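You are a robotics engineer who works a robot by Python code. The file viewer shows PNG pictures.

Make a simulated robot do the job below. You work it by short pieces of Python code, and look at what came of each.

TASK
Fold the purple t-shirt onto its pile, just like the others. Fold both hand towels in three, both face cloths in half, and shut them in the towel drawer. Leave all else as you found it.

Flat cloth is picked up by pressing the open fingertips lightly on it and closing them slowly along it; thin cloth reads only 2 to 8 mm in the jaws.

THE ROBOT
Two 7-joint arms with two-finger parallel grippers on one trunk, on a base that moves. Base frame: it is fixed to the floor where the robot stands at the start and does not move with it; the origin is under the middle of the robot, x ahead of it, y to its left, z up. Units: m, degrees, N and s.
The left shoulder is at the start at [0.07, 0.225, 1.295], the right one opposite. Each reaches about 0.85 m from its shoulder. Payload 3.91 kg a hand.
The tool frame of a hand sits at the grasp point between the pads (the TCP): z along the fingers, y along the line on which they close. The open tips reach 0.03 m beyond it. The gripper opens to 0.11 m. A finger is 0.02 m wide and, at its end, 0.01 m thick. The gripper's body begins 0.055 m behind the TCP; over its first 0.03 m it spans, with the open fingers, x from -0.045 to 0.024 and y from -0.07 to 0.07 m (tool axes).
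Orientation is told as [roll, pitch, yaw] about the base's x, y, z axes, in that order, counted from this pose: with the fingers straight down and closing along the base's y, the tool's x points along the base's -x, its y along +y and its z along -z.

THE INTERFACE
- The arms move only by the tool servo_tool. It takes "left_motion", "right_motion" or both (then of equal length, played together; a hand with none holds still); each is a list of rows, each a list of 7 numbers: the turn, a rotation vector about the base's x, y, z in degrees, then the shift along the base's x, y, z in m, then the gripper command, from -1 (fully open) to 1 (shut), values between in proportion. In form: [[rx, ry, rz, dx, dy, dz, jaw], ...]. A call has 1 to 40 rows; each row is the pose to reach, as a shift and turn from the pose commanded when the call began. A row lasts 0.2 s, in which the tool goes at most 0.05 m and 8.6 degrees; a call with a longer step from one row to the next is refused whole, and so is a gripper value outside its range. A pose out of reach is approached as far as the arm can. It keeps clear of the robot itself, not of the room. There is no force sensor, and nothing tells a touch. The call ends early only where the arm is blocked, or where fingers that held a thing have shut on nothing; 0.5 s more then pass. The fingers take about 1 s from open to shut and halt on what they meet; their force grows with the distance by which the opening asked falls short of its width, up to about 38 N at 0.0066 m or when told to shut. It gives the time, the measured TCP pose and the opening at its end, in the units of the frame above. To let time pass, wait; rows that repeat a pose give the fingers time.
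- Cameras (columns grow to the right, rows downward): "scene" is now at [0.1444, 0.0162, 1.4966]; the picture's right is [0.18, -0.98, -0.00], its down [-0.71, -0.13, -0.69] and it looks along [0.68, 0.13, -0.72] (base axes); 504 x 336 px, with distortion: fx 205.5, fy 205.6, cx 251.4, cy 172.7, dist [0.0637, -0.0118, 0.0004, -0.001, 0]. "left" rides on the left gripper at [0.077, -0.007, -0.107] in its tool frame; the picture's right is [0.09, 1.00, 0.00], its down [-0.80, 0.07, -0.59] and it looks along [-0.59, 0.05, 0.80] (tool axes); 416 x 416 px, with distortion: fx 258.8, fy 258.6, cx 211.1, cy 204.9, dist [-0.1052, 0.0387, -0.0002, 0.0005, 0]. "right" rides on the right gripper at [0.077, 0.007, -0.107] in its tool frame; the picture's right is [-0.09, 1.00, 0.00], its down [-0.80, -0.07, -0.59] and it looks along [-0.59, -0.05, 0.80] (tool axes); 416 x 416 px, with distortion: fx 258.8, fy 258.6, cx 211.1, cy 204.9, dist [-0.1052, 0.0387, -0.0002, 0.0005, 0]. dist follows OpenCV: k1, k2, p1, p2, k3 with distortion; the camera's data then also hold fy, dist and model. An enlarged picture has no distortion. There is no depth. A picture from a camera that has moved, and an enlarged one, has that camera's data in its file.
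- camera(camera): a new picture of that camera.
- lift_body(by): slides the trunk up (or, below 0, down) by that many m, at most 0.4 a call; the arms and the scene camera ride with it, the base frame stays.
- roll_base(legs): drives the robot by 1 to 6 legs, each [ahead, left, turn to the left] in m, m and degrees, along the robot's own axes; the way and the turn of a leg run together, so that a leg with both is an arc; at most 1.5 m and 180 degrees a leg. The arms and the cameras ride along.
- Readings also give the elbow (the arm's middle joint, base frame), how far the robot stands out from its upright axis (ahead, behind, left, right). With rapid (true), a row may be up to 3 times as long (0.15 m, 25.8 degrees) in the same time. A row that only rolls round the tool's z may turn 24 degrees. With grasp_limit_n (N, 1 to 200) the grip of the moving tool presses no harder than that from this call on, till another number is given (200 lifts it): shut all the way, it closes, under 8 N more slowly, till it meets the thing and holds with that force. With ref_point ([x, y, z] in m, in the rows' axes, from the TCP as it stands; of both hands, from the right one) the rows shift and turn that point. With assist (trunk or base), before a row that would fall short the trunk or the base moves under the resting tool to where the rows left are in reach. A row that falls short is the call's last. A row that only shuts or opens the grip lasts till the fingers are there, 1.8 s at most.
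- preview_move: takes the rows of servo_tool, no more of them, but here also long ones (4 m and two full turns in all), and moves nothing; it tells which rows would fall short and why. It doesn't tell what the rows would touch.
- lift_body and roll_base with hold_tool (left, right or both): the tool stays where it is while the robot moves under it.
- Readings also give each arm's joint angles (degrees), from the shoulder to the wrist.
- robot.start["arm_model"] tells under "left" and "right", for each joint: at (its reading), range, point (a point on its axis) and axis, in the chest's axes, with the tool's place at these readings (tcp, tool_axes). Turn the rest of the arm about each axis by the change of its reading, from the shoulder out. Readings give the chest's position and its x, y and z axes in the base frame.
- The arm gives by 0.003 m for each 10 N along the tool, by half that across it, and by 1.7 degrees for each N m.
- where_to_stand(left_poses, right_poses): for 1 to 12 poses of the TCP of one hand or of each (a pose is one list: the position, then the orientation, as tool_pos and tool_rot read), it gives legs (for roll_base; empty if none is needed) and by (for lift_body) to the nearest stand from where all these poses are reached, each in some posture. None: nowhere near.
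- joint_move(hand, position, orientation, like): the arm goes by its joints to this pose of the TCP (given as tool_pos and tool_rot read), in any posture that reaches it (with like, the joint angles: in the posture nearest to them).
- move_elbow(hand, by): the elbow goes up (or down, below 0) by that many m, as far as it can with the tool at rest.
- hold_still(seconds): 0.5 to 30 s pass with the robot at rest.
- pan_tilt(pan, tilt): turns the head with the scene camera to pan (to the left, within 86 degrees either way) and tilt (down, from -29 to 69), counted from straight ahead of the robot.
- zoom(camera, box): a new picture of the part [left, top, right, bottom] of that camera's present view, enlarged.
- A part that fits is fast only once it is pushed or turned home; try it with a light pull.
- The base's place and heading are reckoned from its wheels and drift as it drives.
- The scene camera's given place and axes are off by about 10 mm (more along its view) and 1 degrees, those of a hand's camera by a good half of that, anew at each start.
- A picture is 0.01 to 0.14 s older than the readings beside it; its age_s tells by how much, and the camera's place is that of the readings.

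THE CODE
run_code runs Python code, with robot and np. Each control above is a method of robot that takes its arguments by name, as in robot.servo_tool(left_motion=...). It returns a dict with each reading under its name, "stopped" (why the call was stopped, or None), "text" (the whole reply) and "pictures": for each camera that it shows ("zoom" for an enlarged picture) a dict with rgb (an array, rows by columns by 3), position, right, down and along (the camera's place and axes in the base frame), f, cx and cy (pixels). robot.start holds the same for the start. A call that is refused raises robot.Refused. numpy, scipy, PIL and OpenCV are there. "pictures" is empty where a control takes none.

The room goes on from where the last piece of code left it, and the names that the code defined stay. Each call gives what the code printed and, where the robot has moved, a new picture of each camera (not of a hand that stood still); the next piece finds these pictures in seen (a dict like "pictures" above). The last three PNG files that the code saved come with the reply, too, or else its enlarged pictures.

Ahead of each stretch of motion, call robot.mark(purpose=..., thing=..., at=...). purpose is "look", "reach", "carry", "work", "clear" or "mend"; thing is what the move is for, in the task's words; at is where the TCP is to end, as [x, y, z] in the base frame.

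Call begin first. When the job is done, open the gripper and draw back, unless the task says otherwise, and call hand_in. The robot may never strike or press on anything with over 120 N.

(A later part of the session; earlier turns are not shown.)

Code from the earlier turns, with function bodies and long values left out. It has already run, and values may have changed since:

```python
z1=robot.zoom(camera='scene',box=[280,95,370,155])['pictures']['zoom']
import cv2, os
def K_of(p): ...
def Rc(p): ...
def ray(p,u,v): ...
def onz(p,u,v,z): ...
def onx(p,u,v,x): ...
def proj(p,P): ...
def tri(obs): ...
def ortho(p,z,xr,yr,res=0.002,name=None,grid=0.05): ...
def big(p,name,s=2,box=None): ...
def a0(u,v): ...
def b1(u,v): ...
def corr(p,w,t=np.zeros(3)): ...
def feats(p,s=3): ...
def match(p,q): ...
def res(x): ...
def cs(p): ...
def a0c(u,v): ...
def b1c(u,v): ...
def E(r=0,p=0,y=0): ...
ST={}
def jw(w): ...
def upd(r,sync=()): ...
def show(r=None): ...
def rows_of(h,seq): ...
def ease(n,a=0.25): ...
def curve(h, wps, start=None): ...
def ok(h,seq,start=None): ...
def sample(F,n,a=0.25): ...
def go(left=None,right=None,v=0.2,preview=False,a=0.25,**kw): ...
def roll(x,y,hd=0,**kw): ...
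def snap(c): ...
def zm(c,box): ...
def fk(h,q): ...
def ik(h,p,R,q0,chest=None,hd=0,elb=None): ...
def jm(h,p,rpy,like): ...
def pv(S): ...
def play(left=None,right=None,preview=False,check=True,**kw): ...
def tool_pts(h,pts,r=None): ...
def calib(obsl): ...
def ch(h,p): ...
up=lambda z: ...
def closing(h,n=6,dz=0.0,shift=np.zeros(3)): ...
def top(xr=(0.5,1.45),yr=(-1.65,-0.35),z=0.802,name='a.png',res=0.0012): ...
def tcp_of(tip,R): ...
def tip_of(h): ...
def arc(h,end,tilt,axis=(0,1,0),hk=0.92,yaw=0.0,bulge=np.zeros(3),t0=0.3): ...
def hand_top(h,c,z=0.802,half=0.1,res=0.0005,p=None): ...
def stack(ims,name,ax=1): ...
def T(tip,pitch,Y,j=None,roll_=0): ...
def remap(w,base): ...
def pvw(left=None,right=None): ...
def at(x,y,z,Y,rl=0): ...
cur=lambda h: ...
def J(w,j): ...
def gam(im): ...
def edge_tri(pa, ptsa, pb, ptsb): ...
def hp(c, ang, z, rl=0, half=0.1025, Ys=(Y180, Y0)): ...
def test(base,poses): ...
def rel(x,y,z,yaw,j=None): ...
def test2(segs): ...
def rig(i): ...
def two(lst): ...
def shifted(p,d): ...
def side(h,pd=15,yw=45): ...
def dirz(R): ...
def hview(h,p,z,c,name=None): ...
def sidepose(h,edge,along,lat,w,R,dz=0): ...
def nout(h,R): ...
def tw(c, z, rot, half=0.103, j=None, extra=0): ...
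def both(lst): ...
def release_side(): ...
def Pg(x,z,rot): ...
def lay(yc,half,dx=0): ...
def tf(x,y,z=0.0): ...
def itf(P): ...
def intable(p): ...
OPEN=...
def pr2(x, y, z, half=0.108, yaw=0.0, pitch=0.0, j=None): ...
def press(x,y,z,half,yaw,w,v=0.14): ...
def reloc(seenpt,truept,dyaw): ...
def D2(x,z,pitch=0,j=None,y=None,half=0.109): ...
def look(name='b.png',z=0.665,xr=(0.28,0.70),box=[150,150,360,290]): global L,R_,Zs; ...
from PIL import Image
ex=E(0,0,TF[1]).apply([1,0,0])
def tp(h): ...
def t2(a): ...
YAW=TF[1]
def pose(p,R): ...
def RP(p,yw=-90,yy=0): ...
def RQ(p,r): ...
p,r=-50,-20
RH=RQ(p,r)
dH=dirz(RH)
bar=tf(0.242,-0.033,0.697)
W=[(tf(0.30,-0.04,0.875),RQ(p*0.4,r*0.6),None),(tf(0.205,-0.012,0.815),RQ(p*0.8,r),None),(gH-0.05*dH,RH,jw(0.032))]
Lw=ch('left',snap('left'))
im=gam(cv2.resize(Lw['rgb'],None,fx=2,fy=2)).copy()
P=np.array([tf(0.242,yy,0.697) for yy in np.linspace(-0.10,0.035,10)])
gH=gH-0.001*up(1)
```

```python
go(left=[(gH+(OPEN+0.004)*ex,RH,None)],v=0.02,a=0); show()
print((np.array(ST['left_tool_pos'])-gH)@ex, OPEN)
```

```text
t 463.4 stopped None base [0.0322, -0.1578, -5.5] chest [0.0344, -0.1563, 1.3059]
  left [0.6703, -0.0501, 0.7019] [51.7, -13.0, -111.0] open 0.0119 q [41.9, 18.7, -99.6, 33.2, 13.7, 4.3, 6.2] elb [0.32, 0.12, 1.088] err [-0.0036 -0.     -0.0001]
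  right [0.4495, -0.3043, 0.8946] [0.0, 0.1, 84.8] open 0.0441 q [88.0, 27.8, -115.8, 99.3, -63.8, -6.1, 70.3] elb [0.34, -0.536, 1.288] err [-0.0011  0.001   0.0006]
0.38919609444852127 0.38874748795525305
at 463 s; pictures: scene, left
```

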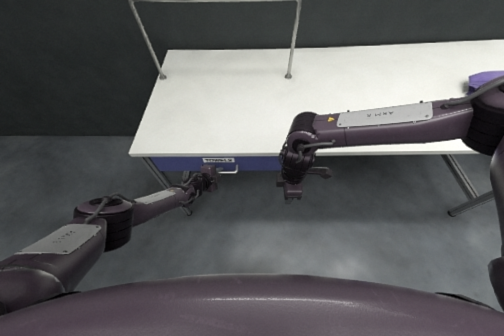

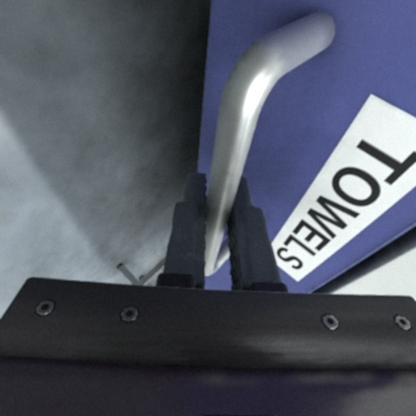

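```python
gE=gH+OPEN*ex
endp=tcp_of(tf(0.44,0.02,0.865),RQ(0,0))
robot.mark(purpose='clear',thing='towel drawer',at=[float(v) for v in endp])
W=[(gE-0.06*dH,RH,None),(tf(0.50,0.005,0.80),RQ(-32,-13),None),(endp,RQ(0,0),jw(0.045))]
go(left=W,preview=True)
play(left=[(gE+0.001*ex,RH,jw(0.022)),(gE,RH,jw(0.032)),(gE,RH,jw(0.032))],grasp_limit_n=200)
print(ST['left_opening'])
go(left=W,v=0.14); show()
Zs=intable(cs(zm('scene',[110,110,320,250])))
Image.fromarray(gam(ortho(Zs,0.697,(0.56,0.76),(-0.36,0.36),0.0007,None,0.02))).save('a.png')
robot.mark(purpose='look',thing='purple t-shirt',at=[float(v) for v in endp])
upd(robot.pan_tilt(pan=-45,tilt=30))
```

```text
every row is in reach
0.0317
t 467.2 stopped None base [0.0323, -0.1578, -5.5] chest [0.0368, -0.1562, 1.306]
  left [0.4919, 0.0171, 0.8951] [0.1, -0.3, -95.0] open 0.0439 q [70.2, 48.9, -91.5, 99.4, -75.1, -15.5, 49.1] elb [0.341, 0.254, 1.234] err [0.0003 0.0006 0.0001]
  right [0.4507, -0.3042, 0.894] [0.0, 0.1, 84.7] open 0.0441 q [88.0, 27.8, -115.8, 99.4, -63.8, -6.2, 70.4] elb [0.34, -0.537, 1.288] err [0.0001 0.0011 0.    ]
at 469 s; pictures: scene, left, a.png
```

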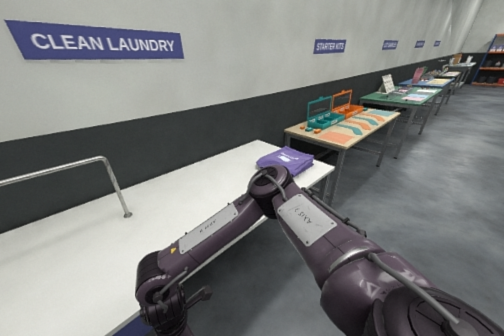

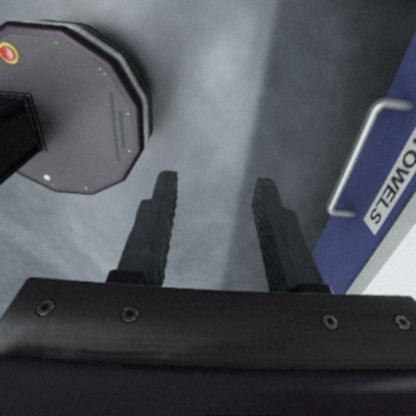

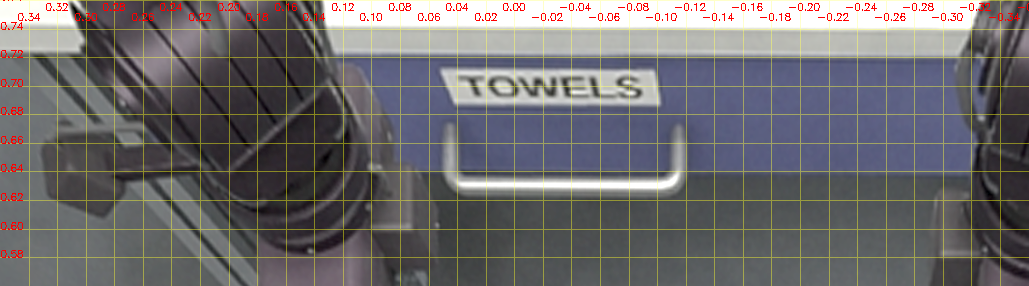

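```python
Zp=zm('scene',[243,130,327,186]); Image.fromarray(Zp['rgb']).resize((1260,840),Image.LANCZOS).save('a.png')
import glob; print(glob.glob('*.png'))
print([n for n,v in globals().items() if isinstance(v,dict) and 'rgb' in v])
```

```text
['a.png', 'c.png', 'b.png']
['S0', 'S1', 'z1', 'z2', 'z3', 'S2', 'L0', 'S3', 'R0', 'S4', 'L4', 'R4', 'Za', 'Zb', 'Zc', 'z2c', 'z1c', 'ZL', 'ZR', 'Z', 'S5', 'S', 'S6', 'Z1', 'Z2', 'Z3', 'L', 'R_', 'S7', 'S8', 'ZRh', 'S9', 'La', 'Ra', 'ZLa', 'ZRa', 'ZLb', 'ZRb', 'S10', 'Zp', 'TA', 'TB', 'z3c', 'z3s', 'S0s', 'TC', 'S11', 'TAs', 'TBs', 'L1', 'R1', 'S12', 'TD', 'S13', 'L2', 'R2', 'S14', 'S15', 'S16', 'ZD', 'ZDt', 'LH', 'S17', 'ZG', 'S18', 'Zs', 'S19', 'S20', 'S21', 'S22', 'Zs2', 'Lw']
at 469 s; pictures: a.png
```

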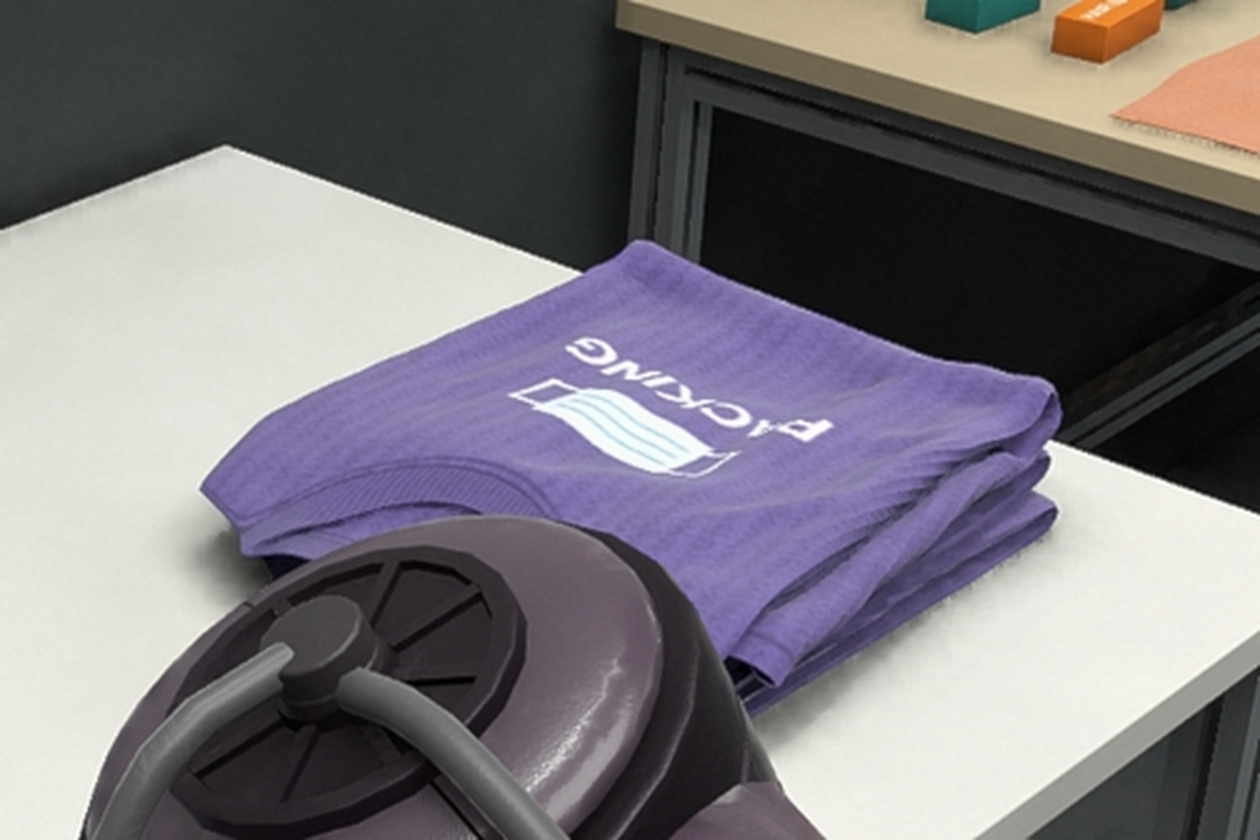

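```python
names=['z1','z2','z3','Zb','Zc','TA','TB','TC','TD','S13','S14','S15','S16','Z1','Z2','Z3']
ims=[]
for n in names:
    im=cv2.resize(globals()[n]['rgb'],(378,252)).copy(); cv2.putText(im,n,(5,20),0,0.7,(255,0,0),2); ims.append(im)
Image.fromarray(np.vstack([np.hstack(ims[i:i+4]) for i in range(0,16,4)])).save('a.png')
```

```text
at 469 s; pictures: a.png
```

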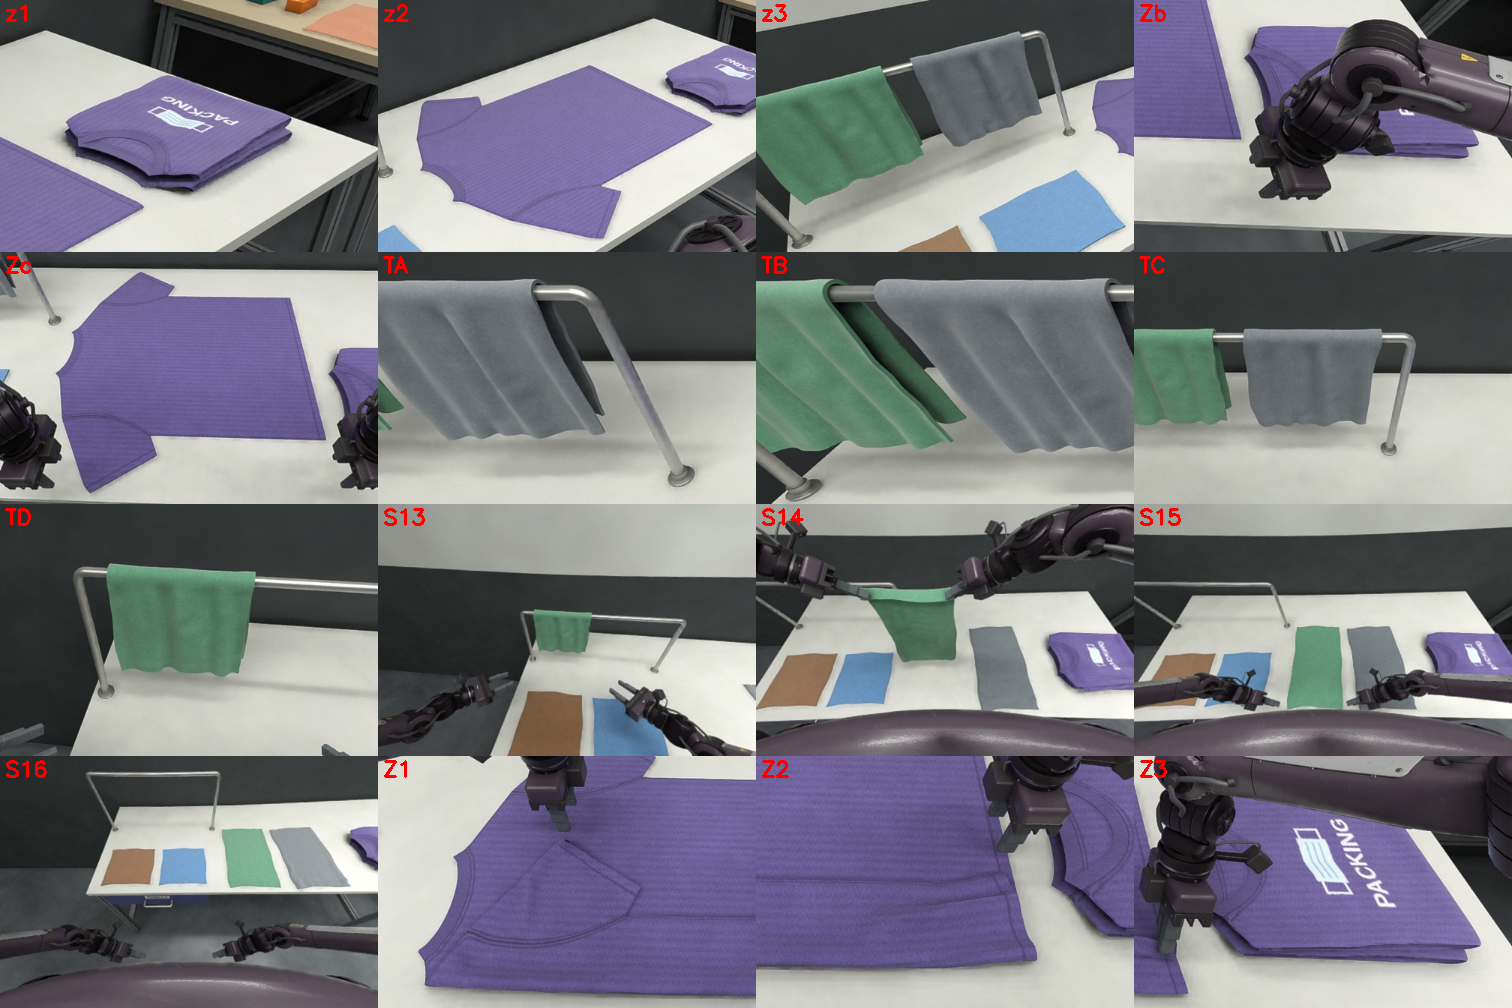

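```python
ims=[]
for n in ['S9','S10','S11','S12','S14','S15']:
    im=cv2.resize(globals()[n]['rgb'],(630,420),interpolation=cv2.INTER_CUBIC).copy(); cv2.putText(im,n,(5,20),0,0.7,(255,0,0),2); ims.append(im)
Image.fromarray(np.vstack([np.hstack(ims[i:i+2]) for i in range(0,6,2)])).save('a.png')
Zq=intable(cs(Zp))
a=gam(ortho(Zq,0.85,(0.68,1.14),(-1.66,-1.10),0.0008,None,0.05))
b=gam(ortho(cs(z1),0.83,(0.68,1.14),(-1.66,-1.10),0.0008,None,0.05))
Image.fromarray(np.hstack([a,b])).save('b.png')
```

```text
at 469 s; pictures: a.png, b.png
```

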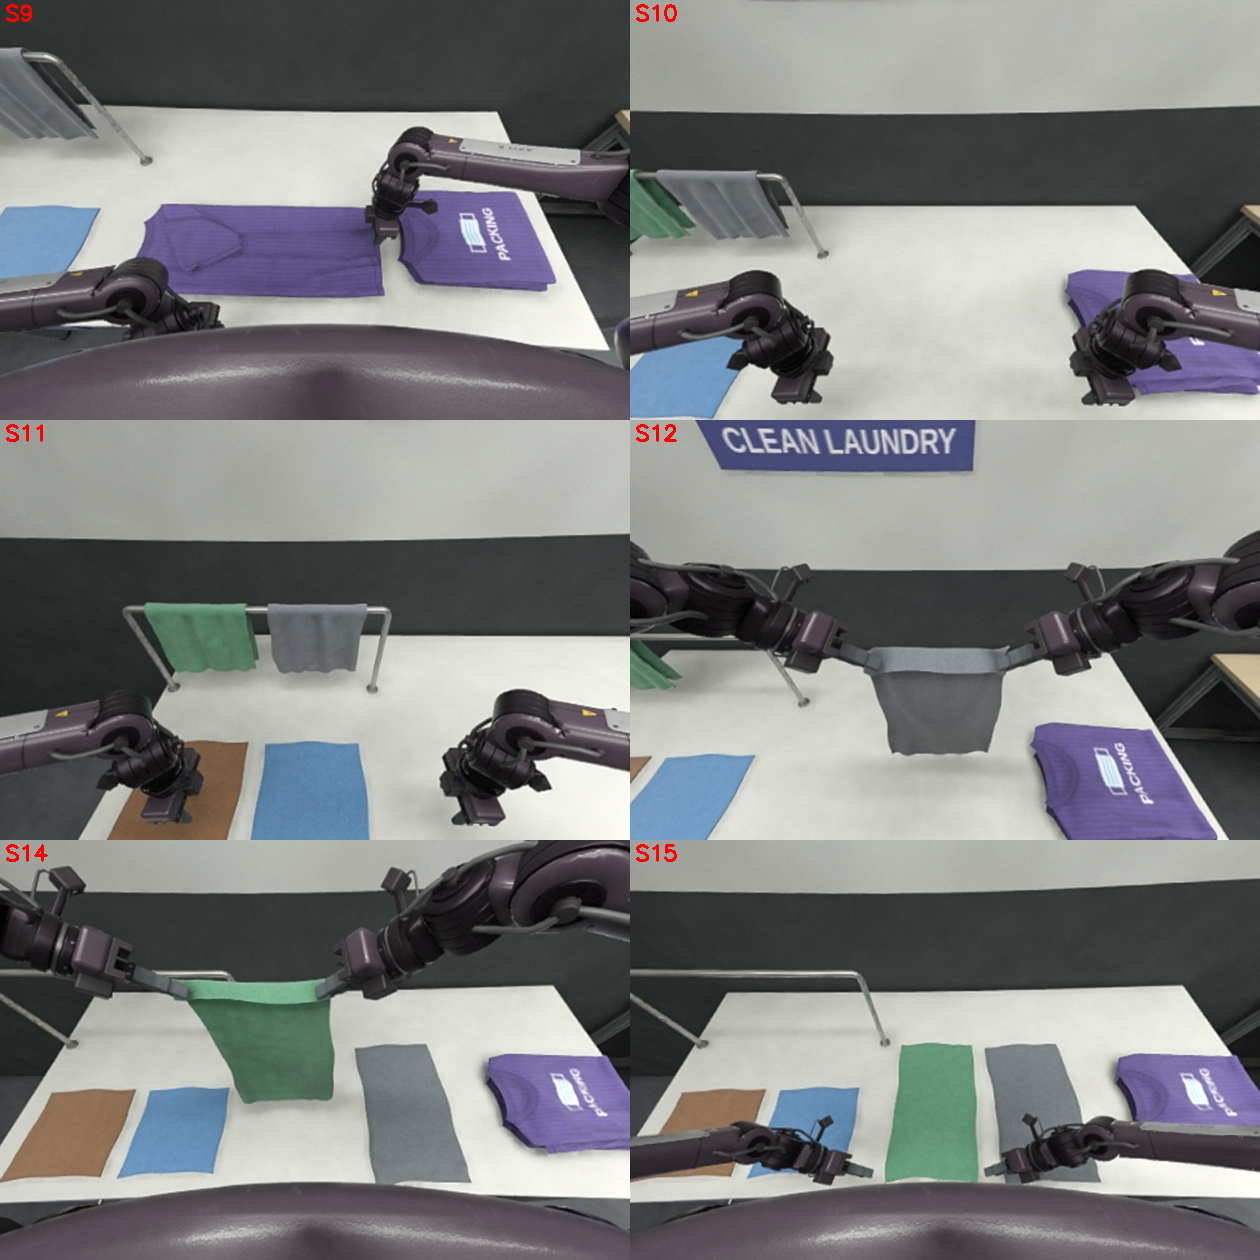

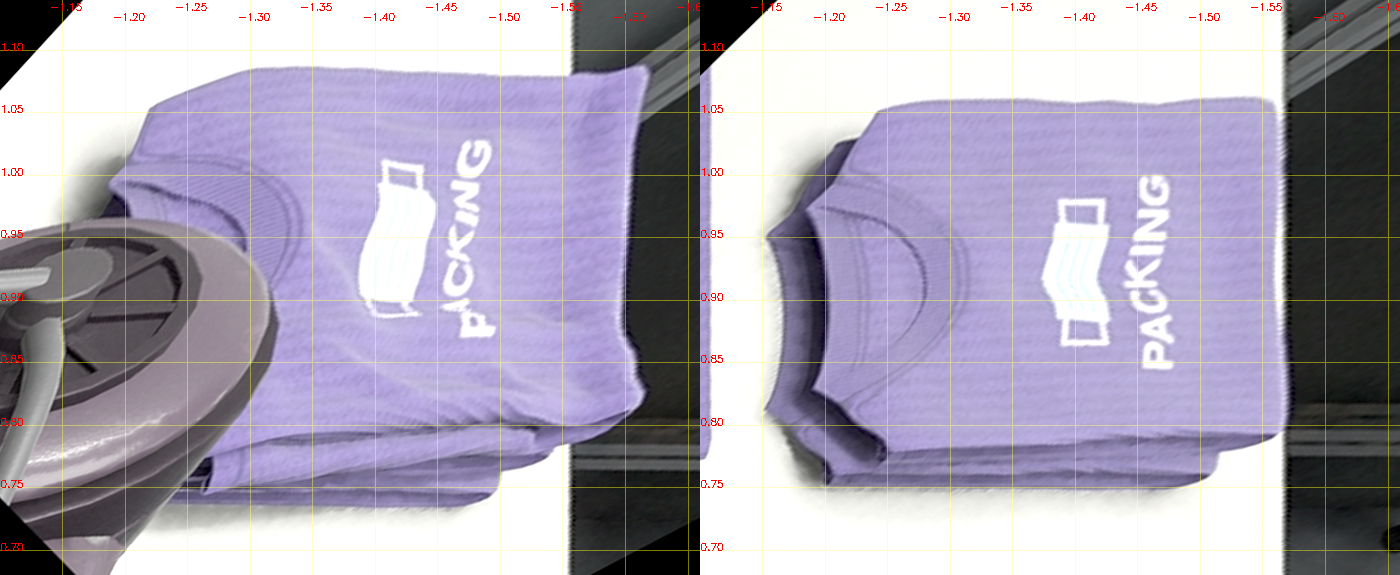

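Request:
hand_in()

```text
Handed in.
```

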